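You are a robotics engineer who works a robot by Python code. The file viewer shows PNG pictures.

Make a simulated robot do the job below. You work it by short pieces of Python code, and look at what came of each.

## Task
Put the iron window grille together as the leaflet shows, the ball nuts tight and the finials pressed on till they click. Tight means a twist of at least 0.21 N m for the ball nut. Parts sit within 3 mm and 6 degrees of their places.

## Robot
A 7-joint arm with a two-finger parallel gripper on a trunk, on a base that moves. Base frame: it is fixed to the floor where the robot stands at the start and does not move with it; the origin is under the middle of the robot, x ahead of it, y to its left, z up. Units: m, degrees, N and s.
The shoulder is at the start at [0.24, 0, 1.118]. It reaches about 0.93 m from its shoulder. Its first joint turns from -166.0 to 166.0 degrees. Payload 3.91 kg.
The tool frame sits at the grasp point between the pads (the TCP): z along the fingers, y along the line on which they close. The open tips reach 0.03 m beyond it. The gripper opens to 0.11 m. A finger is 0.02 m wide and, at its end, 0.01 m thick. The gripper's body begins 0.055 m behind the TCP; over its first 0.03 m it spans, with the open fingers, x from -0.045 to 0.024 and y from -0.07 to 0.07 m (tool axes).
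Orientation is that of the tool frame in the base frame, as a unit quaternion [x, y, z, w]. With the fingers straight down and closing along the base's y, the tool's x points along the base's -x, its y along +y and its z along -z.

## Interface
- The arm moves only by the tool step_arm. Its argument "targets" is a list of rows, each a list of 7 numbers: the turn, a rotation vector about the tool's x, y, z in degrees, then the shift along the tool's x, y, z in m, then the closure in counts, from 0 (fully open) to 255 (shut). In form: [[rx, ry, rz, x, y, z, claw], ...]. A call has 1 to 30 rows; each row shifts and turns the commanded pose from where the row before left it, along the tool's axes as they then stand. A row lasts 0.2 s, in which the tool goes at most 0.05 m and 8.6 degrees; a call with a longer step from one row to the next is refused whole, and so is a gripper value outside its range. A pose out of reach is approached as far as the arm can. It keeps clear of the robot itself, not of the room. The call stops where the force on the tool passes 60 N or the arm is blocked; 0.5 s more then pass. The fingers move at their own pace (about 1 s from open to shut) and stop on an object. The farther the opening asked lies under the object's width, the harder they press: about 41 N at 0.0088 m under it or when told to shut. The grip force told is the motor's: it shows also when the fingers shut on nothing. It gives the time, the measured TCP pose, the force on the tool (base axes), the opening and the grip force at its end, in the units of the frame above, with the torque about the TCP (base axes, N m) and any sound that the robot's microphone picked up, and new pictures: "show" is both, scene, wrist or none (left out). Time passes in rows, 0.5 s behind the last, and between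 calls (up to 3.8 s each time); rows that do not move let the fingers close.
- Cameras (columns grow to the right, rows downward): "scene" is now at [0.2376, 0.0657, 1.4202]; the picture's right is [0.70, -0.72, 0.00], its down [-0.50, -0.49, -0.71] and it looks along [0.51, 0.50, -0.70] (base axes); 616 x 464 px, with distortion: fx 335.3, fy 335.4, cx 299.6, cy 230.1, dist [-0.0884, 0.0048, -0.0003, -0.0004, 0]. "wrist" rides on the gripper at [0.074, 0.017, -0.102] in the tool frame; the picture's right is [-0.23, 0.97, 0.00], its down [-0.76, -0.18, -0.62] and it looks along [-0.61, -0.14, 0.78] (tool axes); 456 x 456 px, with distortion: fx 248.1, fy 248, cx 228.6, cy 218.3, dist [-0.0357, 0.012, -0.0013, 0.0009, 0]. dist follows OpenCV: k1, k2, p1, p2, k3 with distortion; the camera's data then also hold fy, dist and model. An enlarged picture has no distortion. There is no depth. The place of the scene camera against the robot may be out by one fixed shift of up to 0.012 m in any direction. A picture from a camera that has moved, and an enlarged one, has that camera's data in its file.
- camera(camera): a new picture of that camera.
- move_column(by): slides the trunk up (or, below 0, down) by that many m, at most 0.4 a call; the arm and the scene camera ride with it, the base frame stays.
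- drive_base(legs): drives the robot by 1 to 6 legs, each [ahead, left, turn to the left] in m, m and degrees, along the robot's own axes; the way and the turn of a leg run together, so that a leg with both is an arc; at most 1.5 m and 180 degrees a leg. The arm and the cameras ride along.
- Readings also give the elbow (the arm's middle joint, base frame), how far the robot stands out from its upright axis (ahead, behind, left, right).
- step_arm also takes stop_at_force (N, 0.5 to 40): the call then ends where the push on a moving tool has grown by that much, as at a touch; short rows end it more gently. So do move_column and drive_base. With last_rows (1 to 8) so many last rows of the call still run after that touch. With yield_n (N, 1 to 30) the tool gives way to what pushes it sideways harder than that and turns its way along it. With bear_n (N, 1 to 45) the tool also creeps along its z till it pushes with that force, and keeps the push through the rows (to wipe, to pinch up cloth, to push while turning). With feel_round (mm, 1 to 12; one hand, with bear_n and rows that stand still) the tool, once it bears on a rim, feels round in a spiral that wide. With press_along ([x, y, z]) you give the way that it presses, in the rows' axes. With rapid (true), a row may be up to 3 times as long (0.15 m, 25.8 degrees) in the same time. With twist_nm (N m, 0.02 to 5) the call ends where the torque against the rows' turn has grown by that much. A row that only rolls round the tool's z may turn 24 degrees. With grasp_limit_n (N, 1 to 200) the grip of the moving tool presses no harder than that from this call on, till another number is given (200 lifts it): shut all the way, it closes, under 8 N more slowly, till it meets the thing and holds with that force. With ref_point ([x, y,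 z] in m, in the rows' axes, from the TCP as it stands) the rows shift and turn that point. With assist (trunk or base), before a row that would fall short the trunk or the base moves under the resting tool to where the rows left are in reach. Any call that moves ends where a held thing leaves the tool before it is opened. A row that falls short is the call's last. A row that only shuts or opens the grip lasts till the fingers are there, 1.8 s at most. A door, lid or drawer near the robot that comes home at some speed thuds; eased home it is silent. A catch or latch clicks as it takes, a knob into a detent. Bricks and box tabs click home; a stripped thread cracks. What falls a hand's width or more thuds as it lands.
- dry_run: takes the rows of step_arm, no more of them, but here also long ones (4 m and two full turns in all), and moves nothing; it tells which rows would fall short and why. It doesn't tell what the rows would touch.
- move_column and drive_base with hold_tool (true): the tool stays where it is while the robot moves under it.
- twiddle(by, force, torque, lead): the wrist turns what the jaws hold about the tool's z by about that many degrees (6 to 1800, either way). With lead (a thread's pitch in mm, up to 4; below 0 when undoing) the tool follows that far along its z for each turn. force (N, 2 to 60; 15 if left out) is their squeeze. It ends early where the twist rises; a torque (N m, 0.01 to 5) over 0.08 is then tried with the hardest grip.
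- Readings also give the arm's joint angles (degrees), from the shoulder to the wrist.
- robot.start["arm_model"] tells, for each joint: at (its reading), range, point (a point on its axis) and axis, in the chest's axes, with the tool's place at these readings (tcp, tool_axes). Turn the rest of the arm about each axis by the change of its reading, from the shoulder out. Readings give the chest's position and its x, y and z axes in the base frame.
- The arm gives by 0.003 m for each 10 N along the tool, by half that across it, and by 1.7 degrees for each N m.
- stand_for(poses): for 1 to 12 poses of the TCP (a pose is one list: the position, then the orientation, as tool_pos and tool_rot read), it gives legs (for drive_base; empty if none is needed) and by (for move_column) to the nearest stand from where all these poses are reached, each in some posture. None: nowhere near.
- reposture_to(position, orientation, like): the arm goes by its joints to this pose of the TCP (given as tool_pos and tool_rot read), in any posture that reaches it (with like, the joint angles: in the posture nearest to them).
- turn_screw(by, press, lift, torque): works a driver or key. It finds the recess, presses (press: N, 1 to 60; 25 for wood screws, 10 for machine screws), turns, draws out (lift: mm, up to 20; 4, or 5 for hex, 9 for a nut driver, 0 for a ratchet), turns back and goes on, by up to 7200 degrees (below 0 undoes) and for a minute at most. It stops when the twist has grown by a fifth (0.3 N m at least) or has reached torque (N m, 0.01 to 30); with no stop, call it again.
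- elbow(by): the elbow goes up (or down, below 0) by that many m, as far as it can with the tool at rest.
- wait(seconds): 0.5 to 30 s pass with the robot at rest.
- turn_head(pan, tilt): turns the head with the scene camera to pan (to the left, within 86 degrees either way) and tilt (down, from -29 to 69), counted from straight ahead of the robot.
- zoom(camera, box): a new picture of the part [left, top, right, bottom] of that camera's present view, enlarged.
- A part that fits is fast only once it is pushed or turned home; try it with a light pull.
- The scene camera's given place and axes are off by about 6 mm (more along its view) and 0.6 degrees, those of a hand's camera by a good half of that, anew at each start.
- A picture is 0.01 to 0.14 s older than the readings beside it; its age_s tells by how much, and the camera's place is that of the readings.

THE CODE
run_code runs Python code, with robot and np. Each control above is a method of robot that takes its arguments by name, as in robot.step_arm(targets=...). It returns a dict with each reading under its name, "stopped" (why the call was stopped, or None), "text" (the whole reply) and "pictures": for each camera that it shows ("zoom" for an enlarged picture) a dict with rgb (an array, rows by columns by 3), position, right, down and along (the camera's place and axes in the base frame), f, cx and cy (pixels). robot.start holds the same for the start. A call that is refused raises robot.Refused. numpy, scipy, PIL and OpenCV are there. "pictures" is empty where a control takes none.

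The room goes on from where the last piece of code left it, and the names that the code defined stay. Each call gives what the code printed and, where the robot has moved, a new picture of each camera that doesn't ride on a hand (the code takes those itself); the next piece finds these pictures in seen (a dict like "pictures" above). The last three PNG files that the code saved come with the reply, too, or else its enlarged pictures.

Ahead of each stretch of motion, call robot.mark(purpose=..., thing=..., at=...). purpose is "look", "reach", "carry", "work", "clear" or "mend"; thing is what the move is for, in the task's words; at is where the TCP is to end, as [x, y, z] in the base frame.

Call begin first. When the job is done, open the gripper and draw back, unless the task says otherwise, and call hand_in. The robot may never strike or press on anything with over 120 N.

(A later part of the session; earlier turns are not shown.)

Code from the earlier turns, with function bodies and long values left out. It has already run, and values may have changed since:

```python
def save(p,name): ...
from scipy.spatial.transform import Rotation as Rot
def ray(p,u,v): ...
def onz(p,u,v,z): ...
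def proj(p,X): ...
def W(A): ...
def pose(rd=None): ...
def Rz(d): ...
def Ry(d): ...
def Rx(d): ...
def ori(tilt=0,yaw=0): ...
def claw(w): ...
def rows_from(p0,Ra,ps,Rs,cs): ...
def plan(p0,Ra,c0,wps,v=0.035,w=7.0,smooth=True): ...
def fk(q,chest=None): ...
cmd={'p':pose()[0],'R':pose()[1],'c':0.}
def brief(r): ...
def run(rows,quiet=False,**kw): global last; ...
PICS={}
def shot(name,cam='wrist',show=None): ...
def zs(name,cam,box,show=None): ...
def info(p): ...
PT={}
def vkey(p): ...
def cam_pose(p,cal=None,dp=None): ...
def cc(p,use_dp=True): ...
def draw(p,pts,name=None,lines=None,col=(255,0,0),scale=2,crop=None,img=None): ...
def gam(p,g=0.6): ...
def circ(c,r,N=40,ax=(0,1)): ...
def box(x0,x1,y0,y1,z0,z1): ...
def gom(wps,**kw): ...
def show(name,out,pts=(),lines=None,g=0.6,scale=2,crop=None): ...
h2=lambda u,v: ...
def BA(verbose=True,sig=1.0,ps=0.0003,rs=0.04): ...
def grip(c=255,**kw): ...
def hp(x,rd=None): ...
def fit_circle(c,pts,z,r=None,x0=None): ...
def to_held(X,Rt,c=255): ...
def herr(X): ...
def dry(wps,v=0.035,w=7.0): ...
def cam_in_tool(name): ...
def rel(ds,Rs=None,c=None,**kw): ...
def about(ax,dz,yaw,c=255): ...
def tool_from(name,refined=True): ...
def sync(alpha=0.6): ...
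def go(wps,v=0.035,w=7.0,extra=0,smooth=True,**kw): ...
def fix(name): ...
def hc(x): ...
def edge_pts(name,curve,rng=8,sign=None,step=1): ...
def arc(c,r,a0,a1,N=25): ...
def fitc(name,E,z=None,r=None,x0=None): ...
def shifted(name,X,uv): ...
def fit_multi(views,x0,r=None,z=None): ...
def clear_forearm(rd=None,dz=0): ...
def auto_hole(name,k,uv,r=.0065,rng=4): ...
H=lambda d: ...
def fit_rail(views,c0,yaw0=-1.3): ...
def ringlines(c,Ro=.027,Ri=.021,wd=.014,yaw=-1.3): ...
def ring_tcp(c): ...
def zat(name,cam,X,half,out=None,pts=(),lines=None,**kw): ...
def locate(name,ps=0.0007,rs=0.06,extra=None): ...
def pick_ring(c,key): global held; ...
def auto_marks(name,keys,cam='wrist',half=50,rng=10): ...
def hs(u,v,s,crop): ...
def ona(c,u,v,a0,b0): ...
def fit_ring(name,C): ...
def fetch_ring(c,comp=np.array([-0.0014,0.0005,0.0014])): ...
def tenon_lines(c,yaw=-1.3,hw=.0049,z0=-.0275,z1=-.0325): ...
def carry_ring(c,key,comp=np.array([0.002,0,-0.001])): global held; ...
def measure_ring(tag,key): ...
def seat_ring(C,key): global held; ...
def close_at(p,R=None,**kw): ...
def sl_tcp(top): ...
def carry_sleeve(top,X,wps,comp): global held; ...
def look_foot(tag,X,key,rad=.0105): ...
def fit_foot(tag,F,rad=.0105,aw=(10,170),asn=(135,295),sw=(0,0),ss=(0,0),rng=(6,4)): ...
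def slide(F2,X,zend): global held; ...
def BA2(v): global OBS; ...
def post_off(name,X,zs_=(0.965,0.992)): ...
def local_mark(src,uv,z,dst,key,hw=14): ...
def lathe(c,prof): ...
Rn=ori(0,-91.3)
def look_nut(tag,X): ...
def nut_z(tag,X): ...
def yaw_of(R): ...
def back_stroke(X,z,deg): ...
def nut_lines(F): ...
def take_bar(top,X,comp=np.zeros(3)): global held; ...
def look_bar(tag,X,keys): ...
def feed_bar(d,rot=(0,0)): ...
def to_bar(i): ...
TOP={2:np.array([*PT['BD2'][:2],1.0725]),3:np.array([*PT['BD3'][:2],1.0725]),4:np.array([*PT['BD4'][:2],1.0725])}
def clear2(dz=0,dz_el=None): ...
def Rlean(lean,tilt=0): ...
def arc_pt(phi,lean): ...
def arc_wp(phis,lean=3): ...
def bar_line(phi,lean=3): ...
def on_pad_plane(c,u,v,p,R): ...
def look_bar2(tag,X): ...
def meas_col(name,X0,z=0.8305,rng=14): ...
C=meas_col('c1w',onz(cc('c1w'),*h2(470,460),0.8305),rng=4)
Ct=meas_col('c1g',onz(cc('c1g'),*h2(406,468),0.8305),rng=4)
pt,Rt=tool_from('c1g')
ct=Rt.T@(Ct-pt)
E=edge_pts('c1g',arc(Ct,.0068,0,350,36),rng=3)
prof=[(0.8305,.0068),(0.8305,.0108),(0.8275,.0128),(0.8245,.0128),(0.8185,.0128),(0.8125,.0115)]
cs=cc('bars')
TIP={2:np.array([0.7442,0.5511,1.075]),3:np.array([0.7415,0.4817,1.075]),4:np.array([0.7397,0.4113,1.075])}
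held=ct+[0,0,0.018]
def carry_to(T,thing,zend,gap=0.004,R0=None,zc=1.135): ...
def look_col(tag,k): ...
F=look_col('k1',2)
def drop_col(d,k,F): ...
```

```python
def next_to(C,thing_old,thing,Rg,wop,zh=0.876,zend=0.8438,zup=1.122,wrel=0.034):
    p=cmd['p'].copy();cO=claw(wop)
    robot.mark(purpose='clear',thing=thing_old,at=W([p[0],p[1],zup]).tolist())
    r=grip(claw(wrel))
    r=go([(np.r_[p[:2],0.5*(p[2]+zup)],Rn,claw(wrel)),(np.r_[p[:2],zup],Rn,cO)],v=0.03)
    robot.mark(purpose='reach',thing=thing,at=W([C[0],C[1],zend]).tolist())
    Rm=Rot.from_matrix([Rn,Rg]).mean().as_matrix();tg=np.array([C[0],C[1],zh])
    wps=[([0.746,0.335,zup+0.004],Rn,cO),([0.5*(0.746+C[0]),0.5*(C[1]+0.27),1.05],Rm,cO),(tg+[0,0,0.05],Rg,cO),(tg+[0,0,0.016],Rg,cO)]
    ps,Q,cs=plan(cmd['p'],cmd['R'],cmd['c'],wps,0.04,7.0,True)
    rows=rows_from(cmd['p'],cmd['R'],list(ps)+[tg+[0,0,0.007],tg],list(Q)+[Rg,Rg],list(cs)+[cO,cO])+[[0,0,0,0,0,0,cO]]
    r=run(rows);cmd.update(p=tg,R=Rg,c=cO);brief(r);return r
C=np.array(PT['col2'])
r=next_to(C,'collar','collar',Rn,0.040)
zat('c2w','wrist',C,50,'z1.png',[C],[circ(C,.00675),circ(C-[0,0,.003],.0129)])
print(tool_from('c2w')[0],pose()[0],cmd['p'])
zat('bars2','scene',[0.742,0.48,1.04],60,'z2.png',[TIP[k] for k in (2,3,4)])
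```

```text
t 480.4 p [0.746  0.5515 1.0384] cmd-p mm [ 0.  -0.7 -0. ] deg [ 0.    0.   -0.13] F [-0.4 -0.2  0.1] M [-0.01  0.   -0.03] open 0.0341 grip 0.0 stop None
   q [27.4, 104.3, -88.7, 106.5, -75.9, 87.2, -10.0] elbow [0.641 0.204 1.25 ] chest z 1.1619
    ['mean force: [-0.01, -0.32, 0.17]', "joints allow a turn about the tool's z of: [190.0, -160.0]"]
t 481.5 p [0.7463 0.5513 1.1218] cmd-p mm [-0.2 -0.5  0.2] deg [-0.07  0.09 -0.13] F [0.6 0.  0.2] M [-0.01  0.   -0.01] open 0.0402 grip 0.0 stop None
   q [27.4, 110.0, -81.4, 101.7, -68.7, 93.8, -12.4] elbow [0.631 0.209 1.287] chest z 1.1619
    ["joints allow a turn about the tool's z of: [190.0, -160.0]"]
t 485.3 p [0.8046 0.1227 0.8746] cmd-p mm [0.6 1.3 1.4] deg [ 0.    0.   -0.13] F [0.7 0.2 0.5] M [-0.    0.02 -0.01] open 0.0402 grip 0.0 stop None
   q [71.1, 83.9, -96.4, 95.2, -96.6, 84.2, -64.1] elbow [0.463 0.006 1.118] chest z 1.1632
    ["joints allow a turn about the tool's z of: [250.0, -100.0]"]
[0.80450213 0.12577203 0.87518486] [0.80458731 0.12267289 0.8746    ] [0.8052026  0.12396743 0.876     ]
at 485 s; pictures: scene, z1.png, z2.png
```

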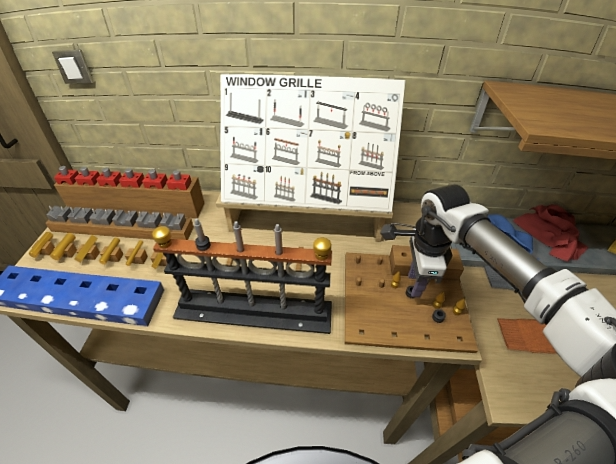

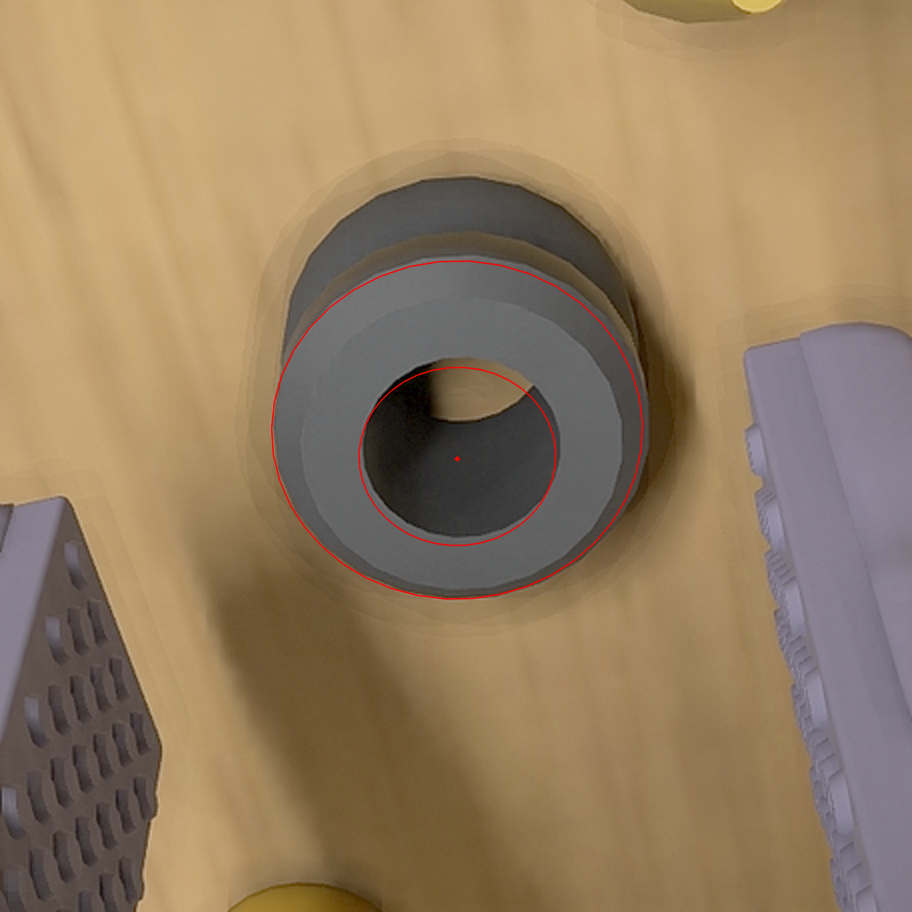

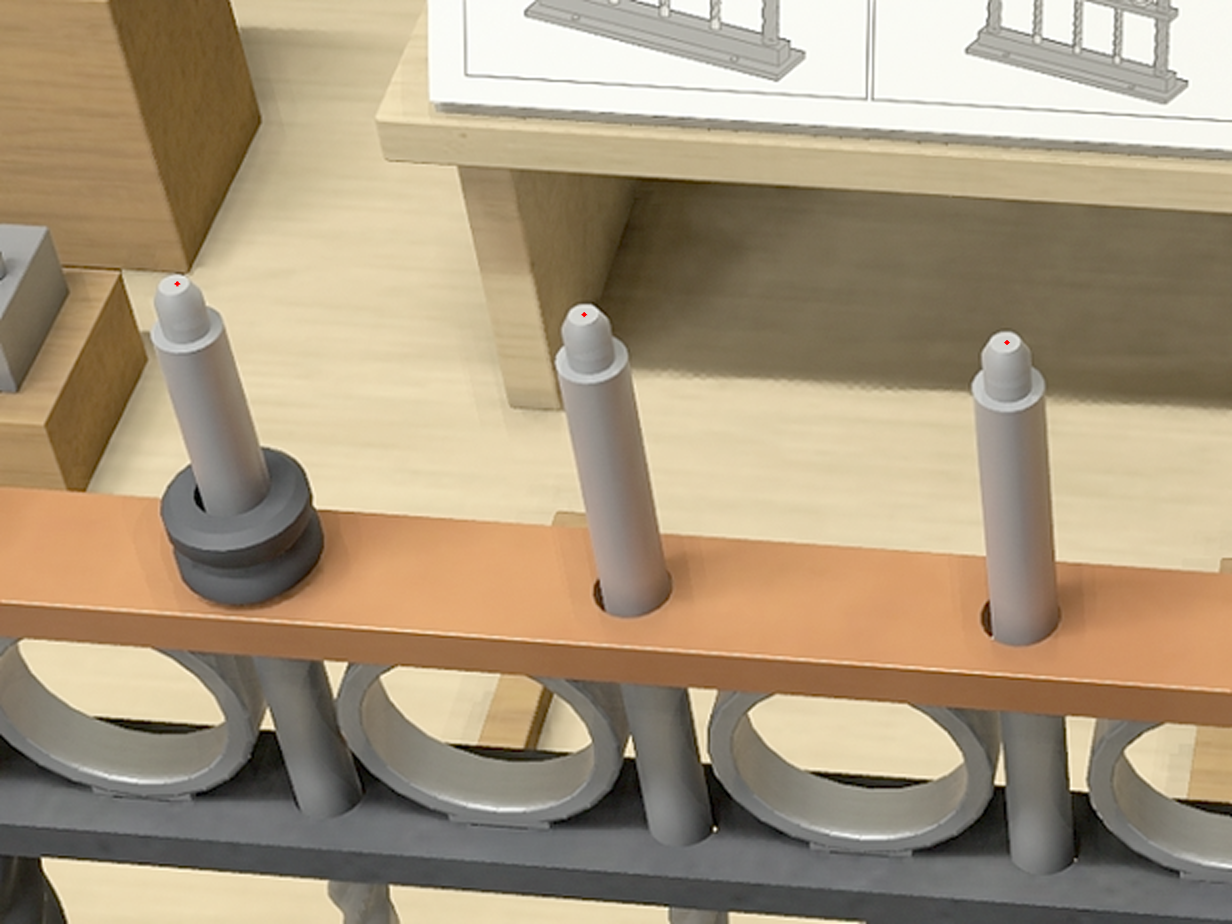

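```python
def take_col(tag,uv):
    global held
    C=meas_col(tag+'w',onz(cc(tag+'w'),*h2(*uv),0.8305),rng=4)
    pt,Rt=tool_from(tag+'w');d=C-pt;zt=0.5*(pt[2]+pose()[0][2]);R=cmd['R']
    print('corr',(d*1000).round(1))
    g=cmd['p']+np.r_[d[:2]*0.8,0.8436-zt]
    r=go([(g+[0,0,0.016],R,claw(0.038)),(g,R,claw(0.036))],v=0.014);r=grip(255)
    pt,Rt=tool_from(tag+'w');shot('_');pt,Rt=tool_from('_');X0=pt+Rt@np.array([0,-0.0005,0]);X0[2]=0.8305
    zat(tag+'g','wrist',X0,50);pt,Rt=tool_from(tag+'g')
    Ct=meas_col(tag+'g',X0,rng=22);ct=Rt.T@(Ct-pt);print('bore top in tool',ct.round(5))
    show(tag+'g','z3.png',[Ct],lathe(Ct,prof[:3]));held=ct+[0,0,0.018]
    return r,ct
r,ct=take_col('c2',(461,447))
if 0.021<r['opening']<0.027 and np.abs(ct[:2]).max()<0.004:
    r=carry_to(TIP[3],'collar',1.038);F=look_col('k2',3)
```

```text
bore [0.80564 0.12456 0.00676] 0.02
corr [  1.1  -1.2 -44.7]
t 486.3 p [0.8061 0.1245 0.8443] cmd-p mm [-0.  -1.5  0.4] deg [ 0.    0.   -0.13] F [0.  0.1 0.8] M [-0.03  0.03  0.01] open 0.0363 grip 0.0 stop None
   q [70.5, 81.7, -98.9, 93.4, -98.8, 81.8, -64.6] elbow [0.469 0.01  1.107] chest z 1.1632
    ["joints allow a turn about the tool's z of: [250.0, -100.0]"]
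t 487.1 p [0.8059 0.1248 0.8442] cmd-p mm [ 0.2 -1.8  0.5] deg [ 0.    0.   -0.13] F [-0.2 -0.4  0.2] M [-0.02  0.01  0.02] open 0.024 grip 41.1 stop None
   q [70.5, 81.7, -98.9, 93.4, -98.9, 81.8, -64.6] elbow [0.469 0.01  1.107] chest z 1.1632
    ['mean force: [-0.16, -0.22, 0.15]', "joints allow a turn about the tool's z of: [250.0, -100.0]"]
bore [0.80488 0.12339 0.00672] 0.014
bore top in tool [-0.00057 -0.00043  0.01162]
t 491.6 p [0.7423 0.4846 1.1073] cmd-p mm [-0.3 -2.4  1.3] deg [ 0.    0.   -0.13] F [-0.2 -0.5  0.5] M [ 0.    0.   -0.02] open 0.024 grip 40.0 stop None
   q [38.1, 107.7, -80.1, 109.0, -70.0, 93.2, -15.7] elbow [0.607 0.148 1.28 ] chest z 1.1649
    ["joints allow a turn about the tool's z of: [190.0, -160.0]"]
F [0.7413 0.4836 1.0777] T [0.7415 0.4817 1.075 ] pic-read [-0.5 -0.4 -0. ] (np.int64(210), np.int64(131), np.int64(410), np.int64(331))
at 492 s; pictures: scene, z3.png, z1.png, z2.png
```

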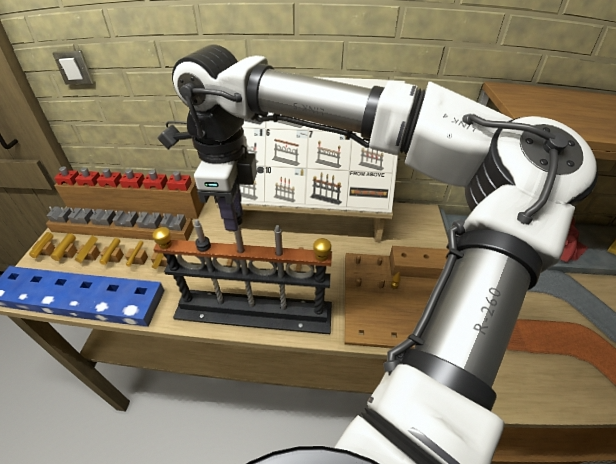

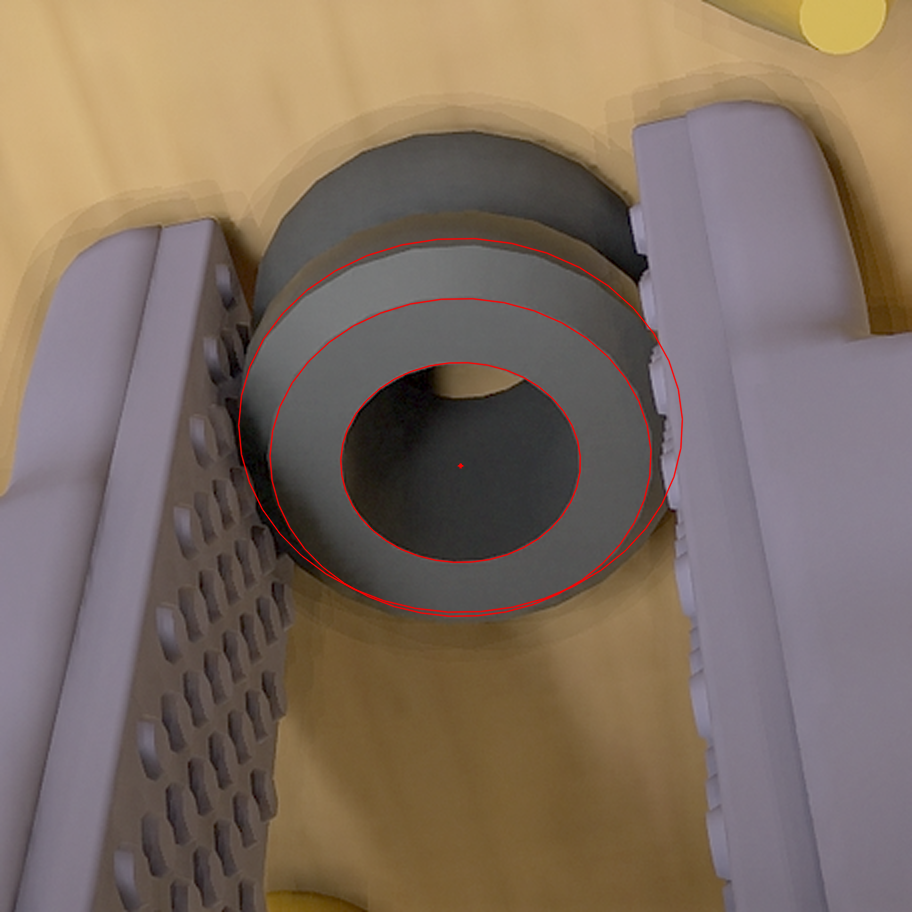

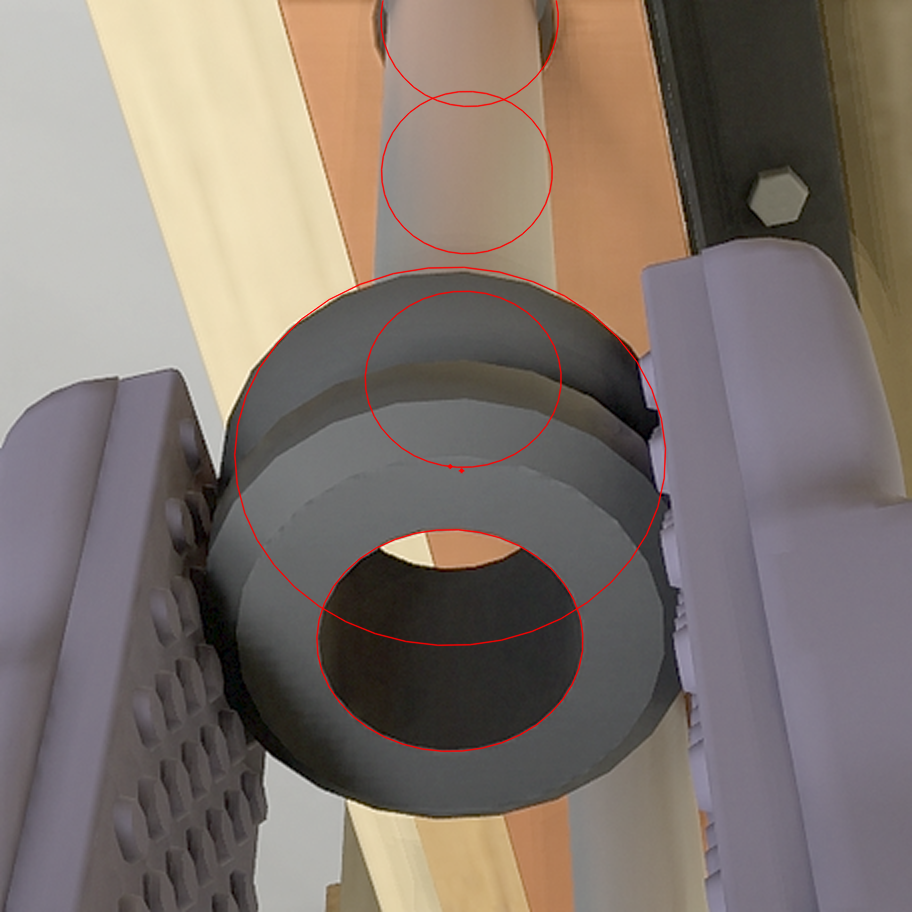

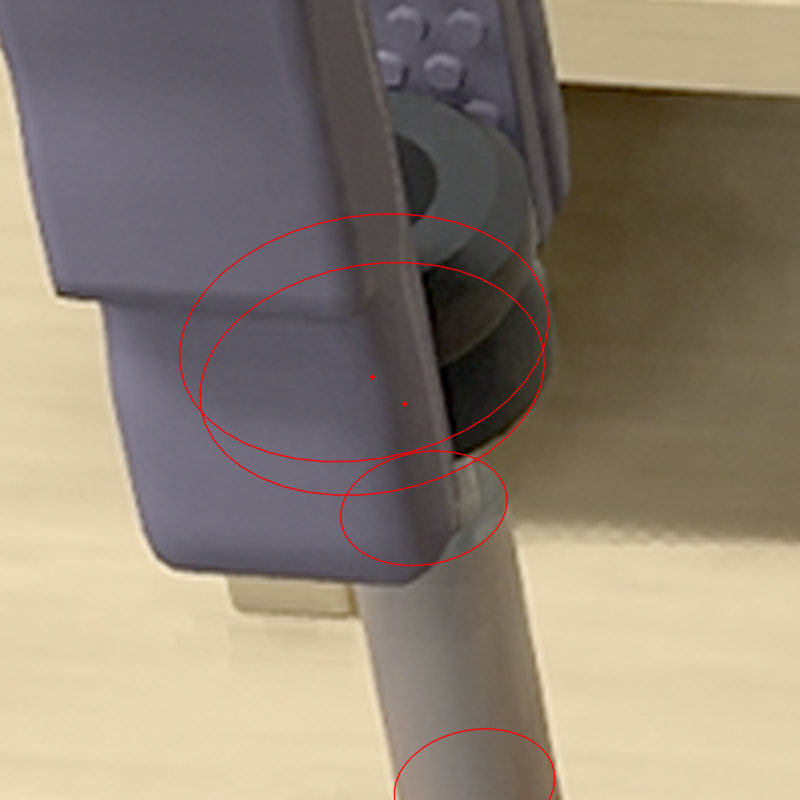

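```python
r=drop_col((0.0005,-0.0020),3,F)
zat('k2e','scene',[0.744,0.48,1.03],52,'z2.png')
```

```text
t 496.0 p [0.7421 0.4809 1.0364] cmd-p mm [ 0.7 -0.3  0.1] deg [ 0.    0.   -0.13] F [-0.3 -0.3  0.8] M [ 0.01 -0.    0.  ] open 0.024 grip 40.9 stop stopped in row 18: the force on the tool changed by as much as was asked; the commanded pose now lies on the row's line, as far along as the tool got
   q [38.2, 103.1, -86.9, 112.7, -76.7, 87.8, -14.3] elbow [0.611 0.146 1.248] chest z 1.1649
    ["joints allow a turn about the tool's z of: [190.0, -160.0]", "stopped in row 18: the force on the tool changed by as much as was asked; the commanded pose now lies on the row's line, as far along as the tool got"]
collar bottom [0.7417 0.4803 1.0068]
at 496 s; pictures: scene, z2.png
```

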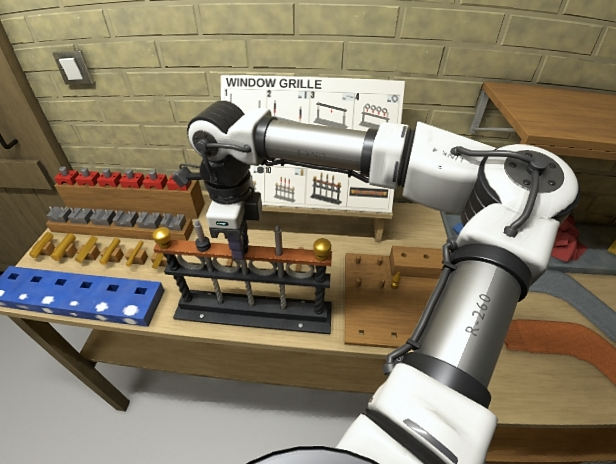

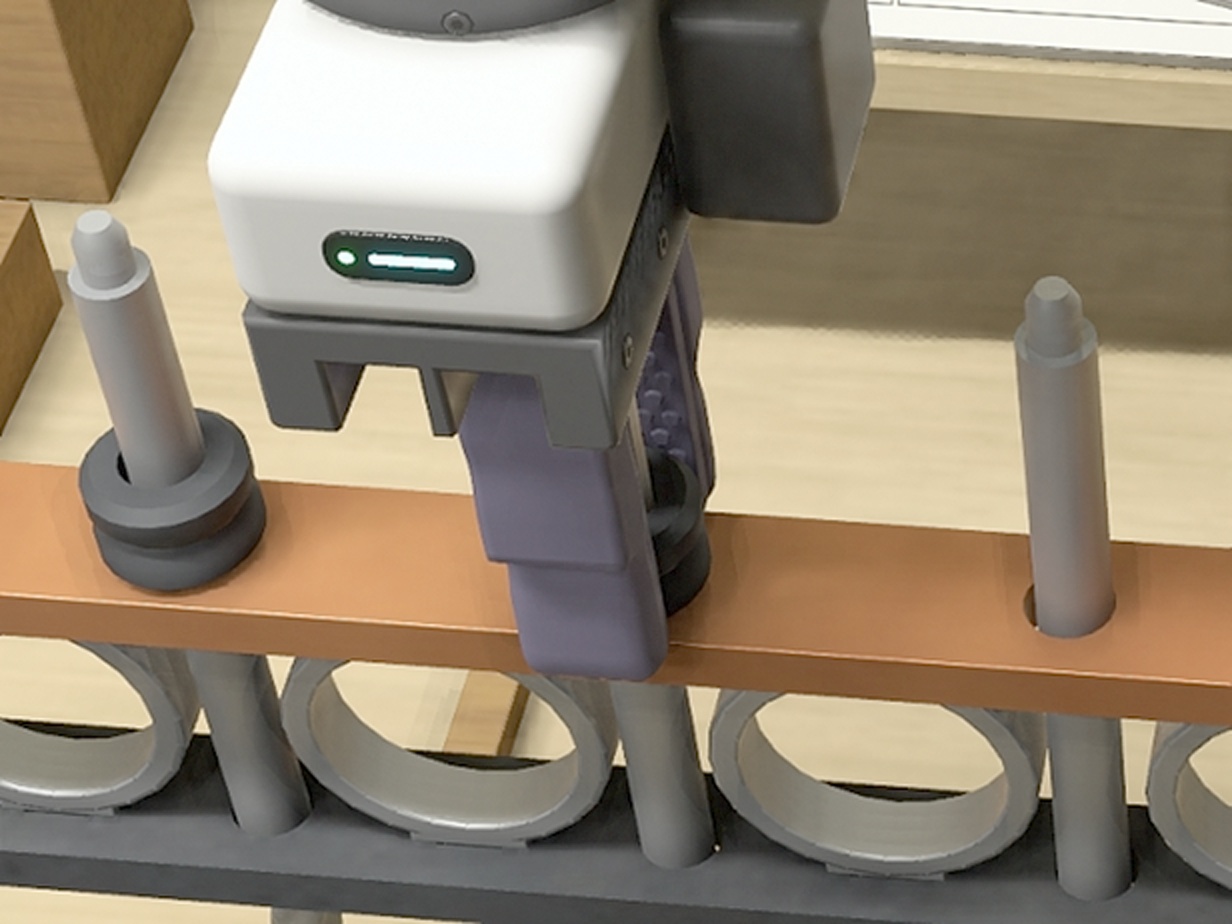

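```python
C=np.array(PT['col3']);R3=ori(0,-36)
r=next_to(C,'collar','collar',R3,0.040,zh=0.895)
zat('c3w','wrist',C,70,'z1.png',[C,PT['fin2']],[circ(C,.00675),circ(C-[0,0,.003],.0129)])
print(tool_from('c3w')[0],pose()[0],cmd['p'])
zat('bars3','scene',[0.742,0.48,1.04],60,'z2.png',[TIP[k] for k in (2,3,4)])
```

```text
t 496.7 p [0.7421 0.4809 1.0364] cmd-p mm [ 0.7 -0.3  0.1] deg [ 0.    0.   -0.13] F [0.4 0.3 0. ] M [-0.01 -0.02  0.01] open 0.0342 grip 0.1 stop None
   q [38.2, 103.1, -86.9, 112.7, -76.7, 87.8, -14.3] elbow [0.611 0.146 1.248] chest z 1.1649
    ['mean force: [-0.13, 0.05, 0.25]', "joints allow a turn about the tool's z of: [190.0, -160.0]"]
t 497.9 p [0.7425 0.4813 1.1217] cmd-p mm [ 0.4 -0.7  0.3] deg [ 0.    0.   -0.13] F [-0.3 -0.   0.8] M [ 0.01 -0.01 -0.02] open 0.0402 grip 0.0 stop None
   q [38.4, 108.7, -78.8, 108.2, -68.7, 94.2, -16.4] elbow [0.603 0.15  1.287] chest z 1.1649
    ["joints allow a turn about the tool's z of: [190.0, -160.0]"]
t 501.5 p [0.7428 0.0743 0.8947] cmd-p mm [ 1.3 -0.5  0.3] deg [ 0.36 -0.05 -0.05] F [-0.   0.2  0.1] M [ 0.03 -0.03  0.02] open 0.0402 grip 0.1 stop None
   q [82.7, 85.1, -95.8, 102.8, -96.3, 85.6, -123.4] elbow [ 0.396 -0.016  1.131] chest z 1.1656
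    ["joints allow a turn about the tool's z of: [300.0, -40.0]"]
[0.74160161 0.0747103  0.89432713] [0.74281403 0.07429405 0.8947    ] [0.74416382 0.07381563 0.895     ]
at 502 s; pictures: scene, z1.png, z2.png
```

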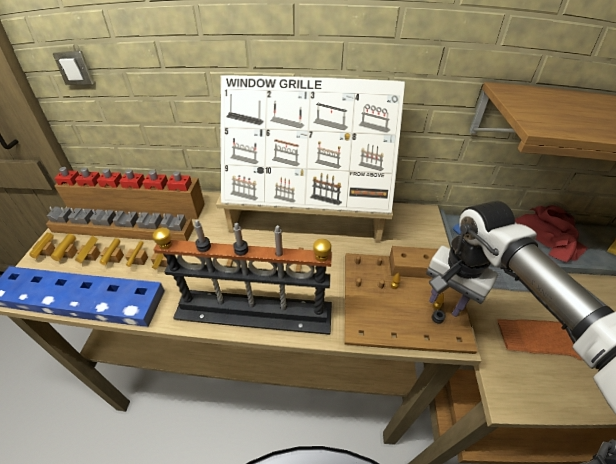

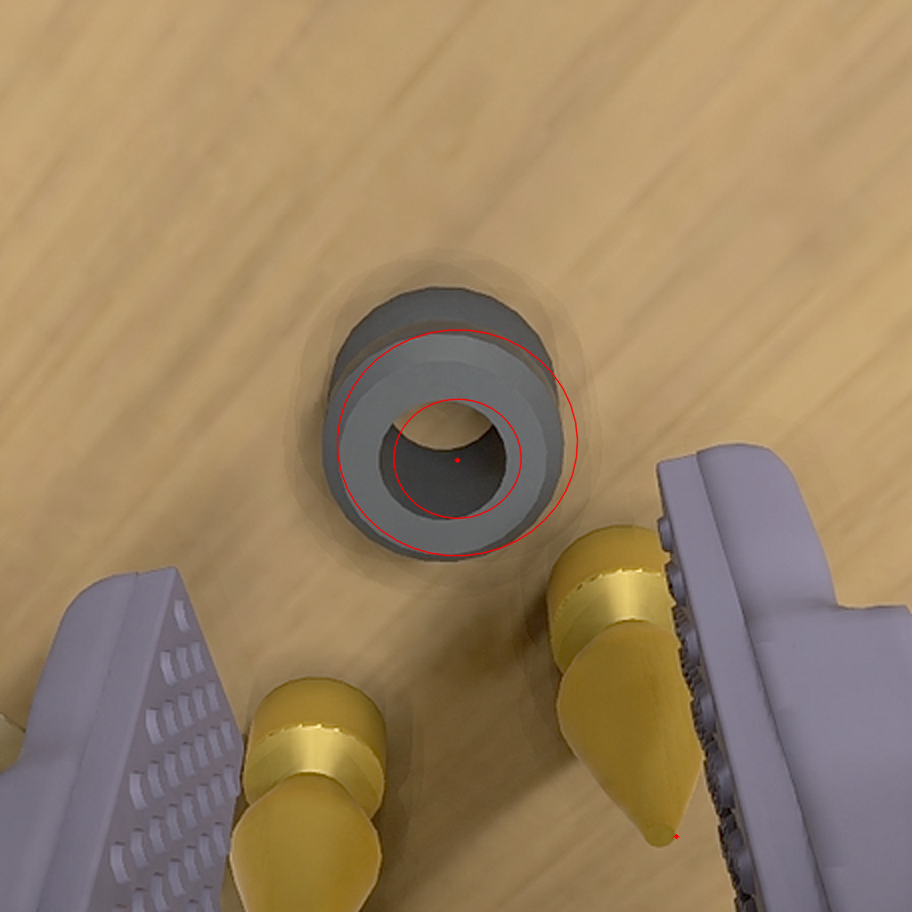

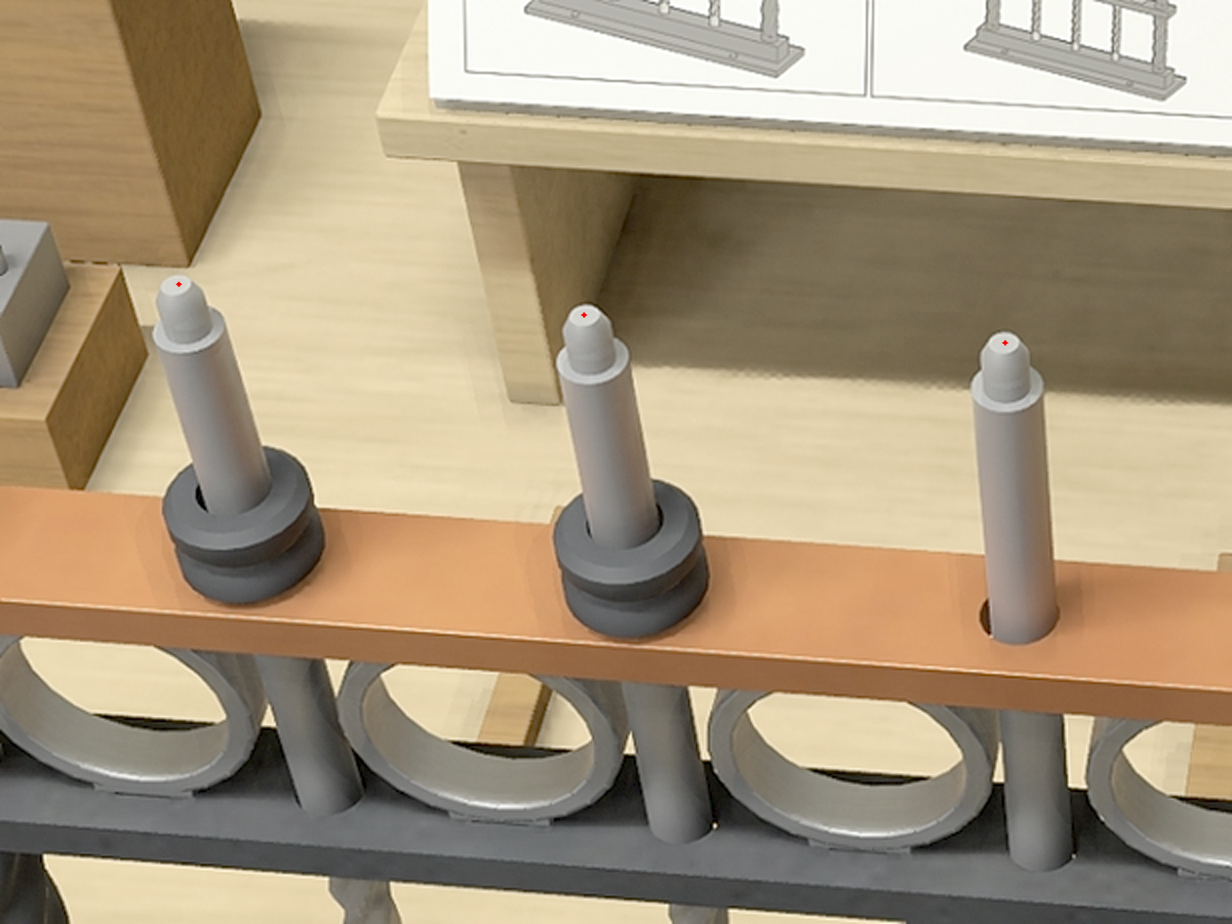

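```python
r,ct=take_col('c3',(443,461))
if 0.021<r['opening']<0.027 and np.abs(ct[:2]).max()<0.004:
    r=carry_to(TIP[4],'collar',1.038);F=look_col('k3',4)
```

```text
bore [0.74307 0.07269 0.00677] 0.026
corr [  1.5  -2.  -63.8]
t 502.9 p [0.745  0.0723 0.8442] cmd-p mm [ 0.3 -0.1 -0.1] deg [ 0.26 -0.   -0.05] F [-0.2  0.2  0.3] M [0. 0. 0.] open 0.0361 grip 0.1 stop None
   q [82.2, 81.6, -99.6, 100.6, -100.3, 82.4, -124.3] elbow [ 0.4   -0.012  1.103] chest z 1.162
    ["joints allow a turn about the tool's z of: [310.0, -40.0]"]
t 503.7 p [0.7451 0.0723 0.8442] cmd-p mm [ 0.2 -0.1 -0.1] deg [ 0.26 -0.   -0.05] F [-0.  -0.1  0.2] M [ 0.03 -0.02  0.01] open 0.0248 grip 41.2 stop None
   q [82.2, 81.6, -99.6, 100.6, -100.3, 82.4, -124.3] elbow [ 0.4   -0.012  1.103] chest z 1.162
    ['mean force: [0.08, -0.07, 0.33]', "joints allow a turn about the tool's z of: [310.0, -40.0]"]
bore [0.74434 0.07256 0.00677] 0.026
bore top in tool [-0.0002  -0.00056  0.01347]
t 507.9 p [0.7392 0.4116 1.1094] cmd-p mm [ 1.1 -0.1  1.1] deg [ 0.    0.   -0.13] F [-0.1 -0.5 -0.1] M [-0.01 -0.01  0.  ] open 0.0243 grip 41.0 stop None
   q [49.5, 108.3, -79.2, 113.3, -69.0, 92.4, -22.8] elbow [0.562 0.099 1.29 ] chest z 1.1686
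    ["joints allow a turn about the tool's z of: [200.0, -150.0]"]
F [0.7394 0.4126 1.0787] T [0.7397 0.4113 1.075 ] pic-read [0.7 1.3 0.8] (np.int64(208), np.int64(130), np.int64(408), np.int64(330))
at 508 s; pictures: scene, z3.png, z1.png, z2.png
```

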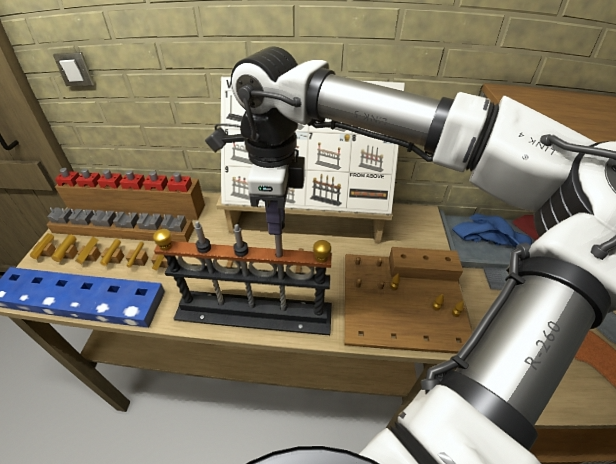

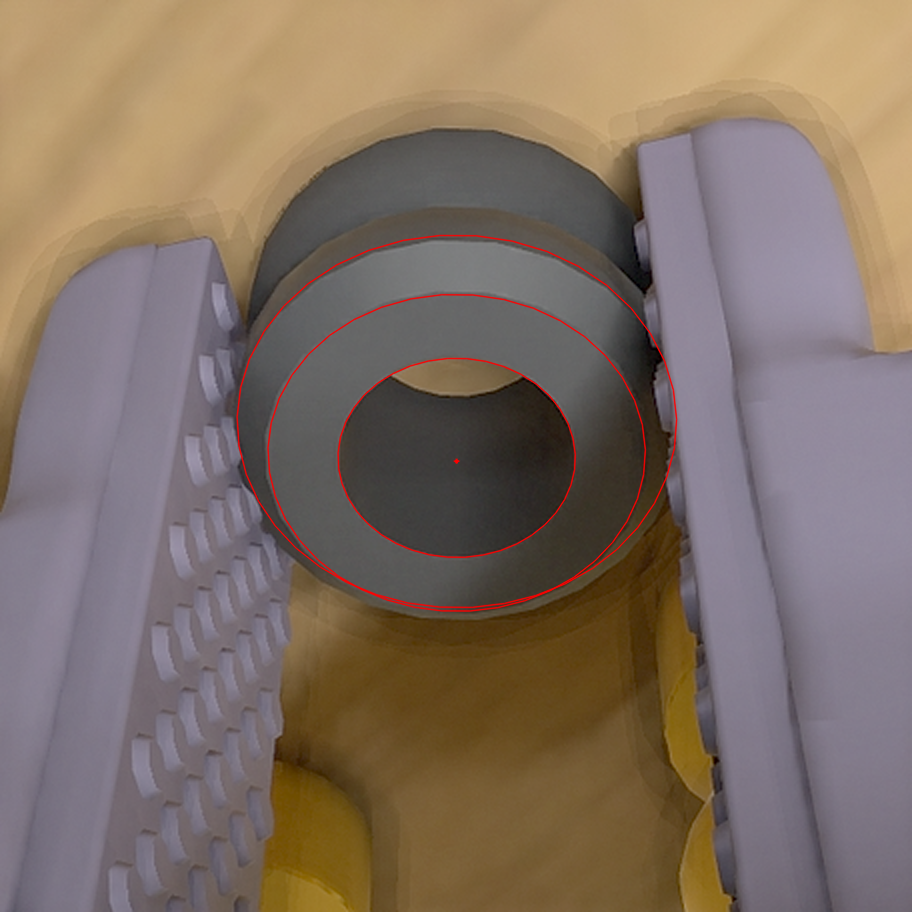

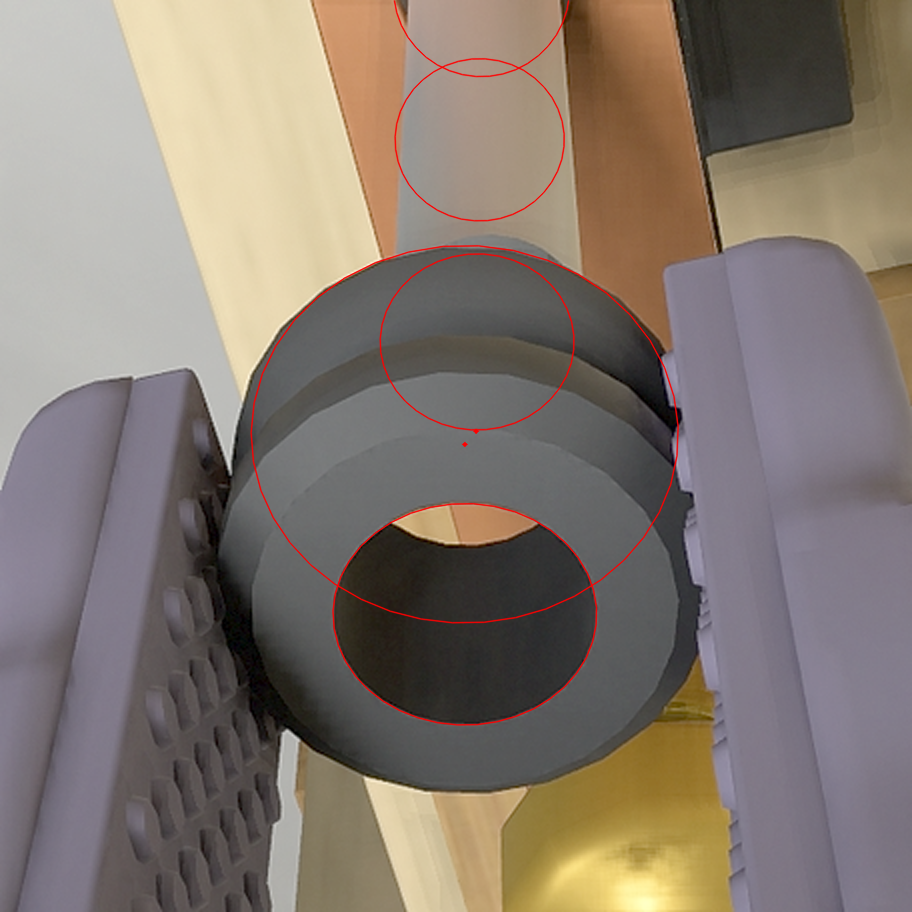

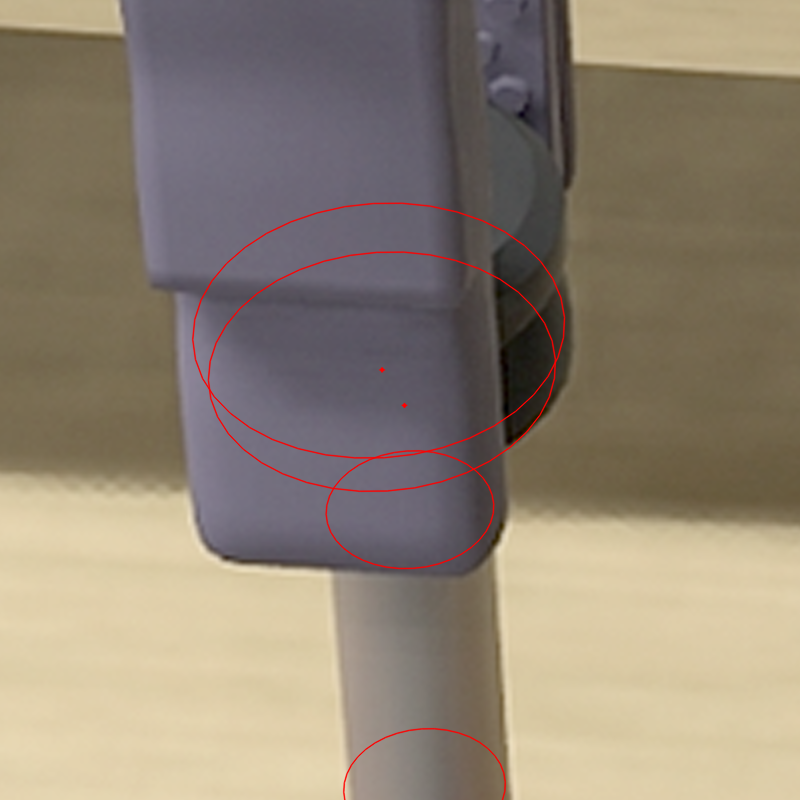

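```python
r=drop_col((0.00145,-0.0003),4,F)
zat('k3e','scene',[0.744,0.44,1.03],52,'z2.png')
zat('fins','scene',[0.79,0.09,0.84],52,'z3.png',[PT[k] for k in ('fin1','fin2','fin3')])
zs('lf','scene',[228,165,324,205]);save(PICS['lf'],'z1.png')
```

```text
t 511.8 p [0.7411 0.4128 1.0378] cmd-p mm [ 1.  -1.1 -2.2] deg [ 0.    0.   -0.13] F [0.5 0.2 1.4] M [0.   0.   0.01] open 0.0243 grip 40.6 stop None
   q [48.8, 103.7, -86.9, 116.5, -76.5, 86.8, -21.2] elbow [0.57  0.096 1.258] chest z 1.1687
    ["joints allow a turn about the tool's z of: [200.0, -150.0]"]
collar bottom [0.7406 0.4126 1.0063]
at 512 s; pictures: scene, z2.png, z3.png, z1.png
```

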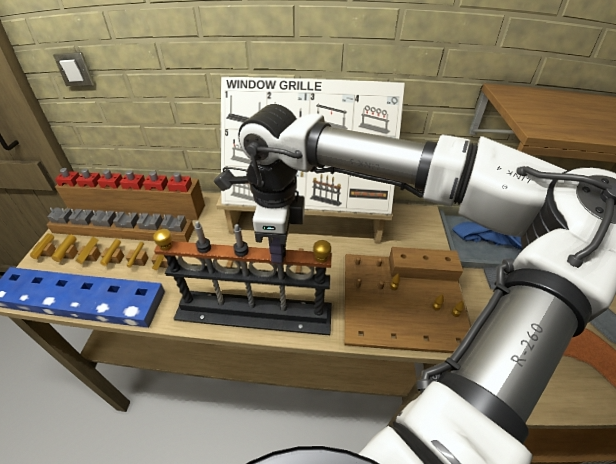

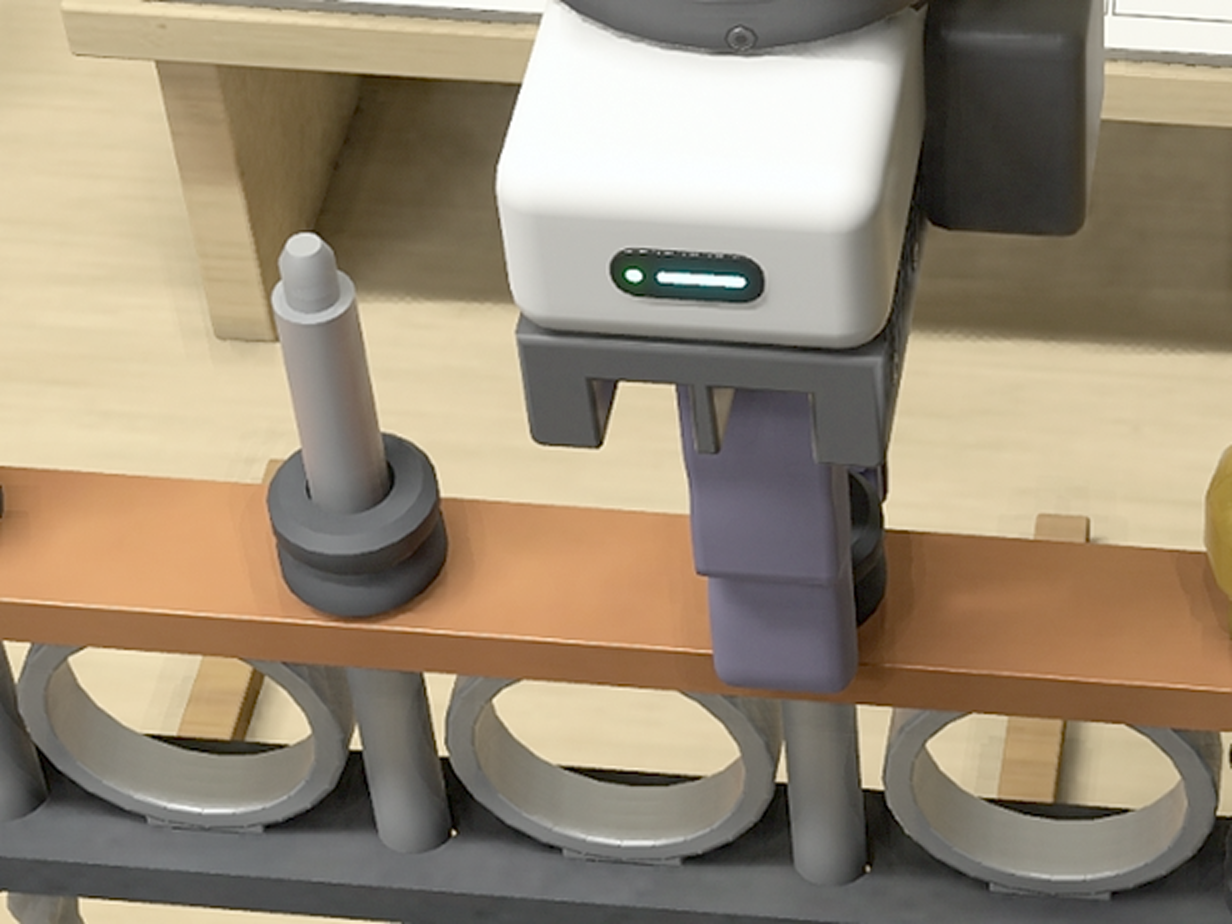

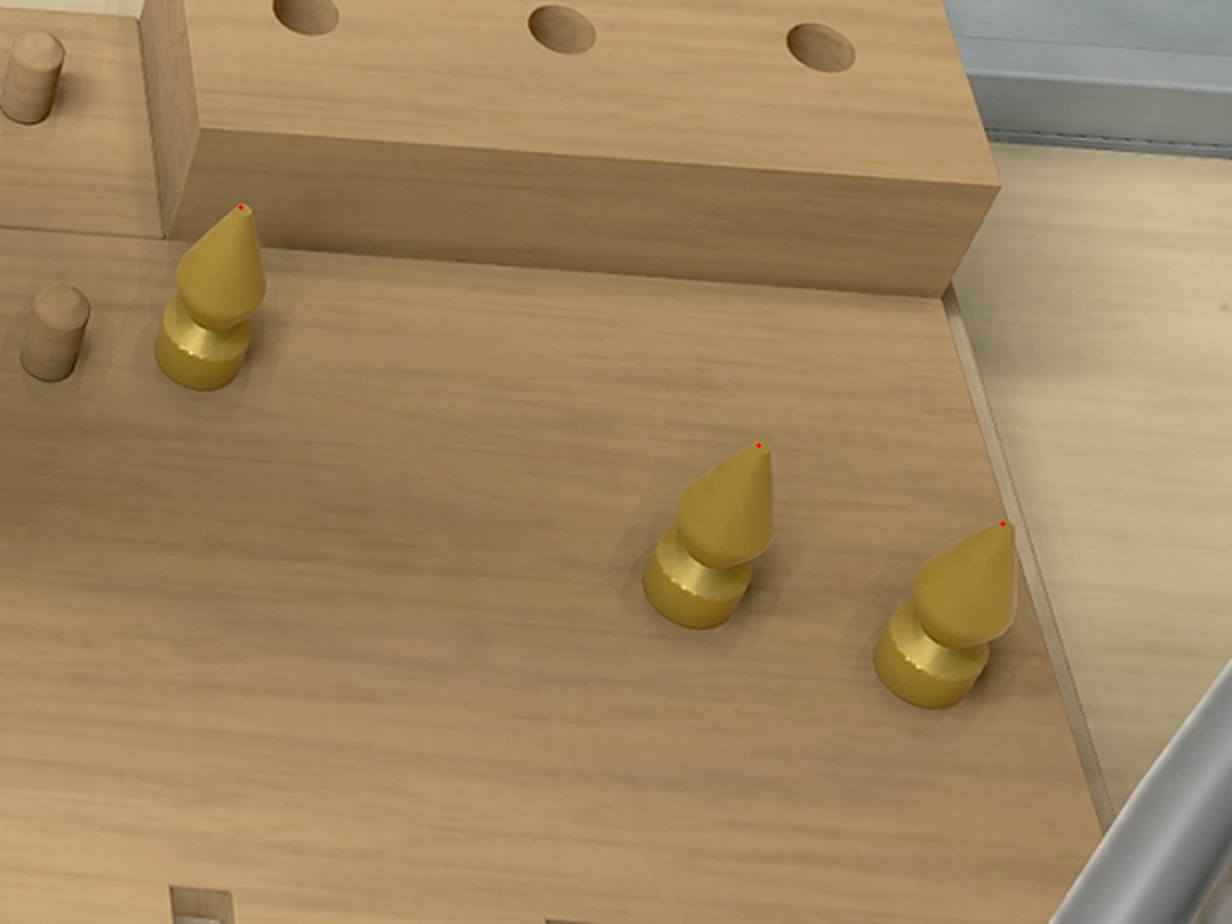

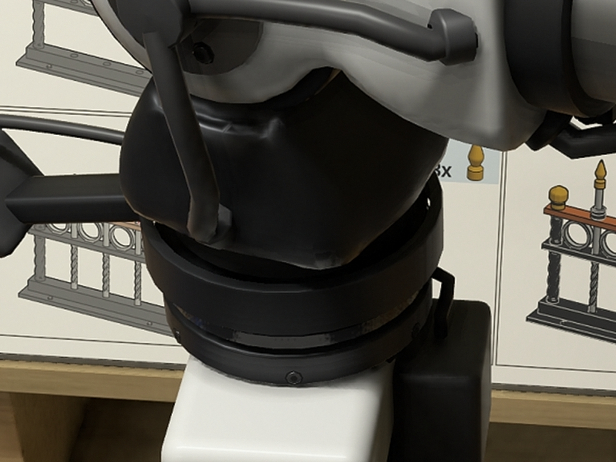

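```python
cs=cc('fins')
for u in ((165,238),(500,268),(945,297)): print('holder foot',onz(cs,*h2(*u),0.8125).round(4))
for u in ((202,129),(1000,187)): print('holder top',onz(cs,*h2(*u),0.85).round(4))
print('peg',onz(cs,*h2(48,360),0.8125).round(4))
FP=[(0,.0085),(0.011,.0085),(0.017,.0045),(0.026,.0085),(0.0505,.0017)]
def fprof(B,FP_=None): return [circ(np.array([B[0],B[1],B[2]+z]),r_) for z,r_ in (FP_ or FP)]
FB={}
for k,u in (('fin1',(244,210)),('fin2',(761,449)),('fin3',(1006,527))):
    X=onz(cs,*h2(*u),0.863);FB[k]=np.r_[X[:2],0.8125];print(k,X.round(4))
show('fins','z1.png',[],sum([fprof(FB[k]) for k in FB],[]))
cw=cc('c3w');X=onz(cw,*h2(659,834),0.863);print(X)
show('c3w','z2.png',[],fprof(np.r_[X[:2],0.8125]),scale=4,crop=(240,240,400,440))
# finger outline in the tool frame, from the picture with the collar held
cg=cc('c3g');pt,Rt=tool_from('c3g')
for u in ((640,143),(692,135),(790,128),(872,350),(905,352)):
    o,d=ray(cg,*h2(*u));o=Rt.T@(o-pt);d=Rt.T@d;print(u,(o+d*(0.01-o[0])/d[0]).round(4))
cg=cc('g3w');pt,Rt=tool_from('g3w')
for u in ((514,208),(605,210),(637,324),(672,325),(705,480),(757,686)):
    o,d=ray(cg,*h2(*u));o=Rt.T@(o-pt);d=Rt.T@d;print(u,(o+d*(0.01-o[0])/d[0]).round(4))
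```

```text
holder foot [0.8593 0.1619 0.8125]
holder foot [0.8563 0.091  0.8125]
holder foot [ 0.8553 -0.0021  0.8125]
holder top [0.8591 0.1611 0.85  ]
holder top [ 0.8552 -0.0011  0.85  ]
peg [0.8249 0.1903 0.8125]
fin1 [0.8274 0.1591 0.863 ]
fin2 [0.7763 0.0688 0.863 ]
fin3 [0.7619 0.0273 0.863 ]
[0.77570318 0.06818922 0.863     ]
(640, 143) [0.01   0.0129 0.0273]
(692, 135) [0.01   0.016  0.0269]
(790, 128) [0.01   0.0215 0.0251]
(872, 350) [ 0.01    0.0226 -0.0001]
(905, 352) [ 0.01    0.024  -0.0009]
(514, 208) [0.01   0.0063 0.0273]
(605, 210) [0.01   0.0158 0.0224]
(637, 324) [ 0.01    0.0167 -0.0004]
(672, 325) [ 0.01    0.0197 -0.0016]
(705, 480) [ 0.01    0.0194 -0.0233]
(757, 686) [ 0.01    0.0196 -0.0436]
at 512 s; pictures: z1.png, z2.png
```

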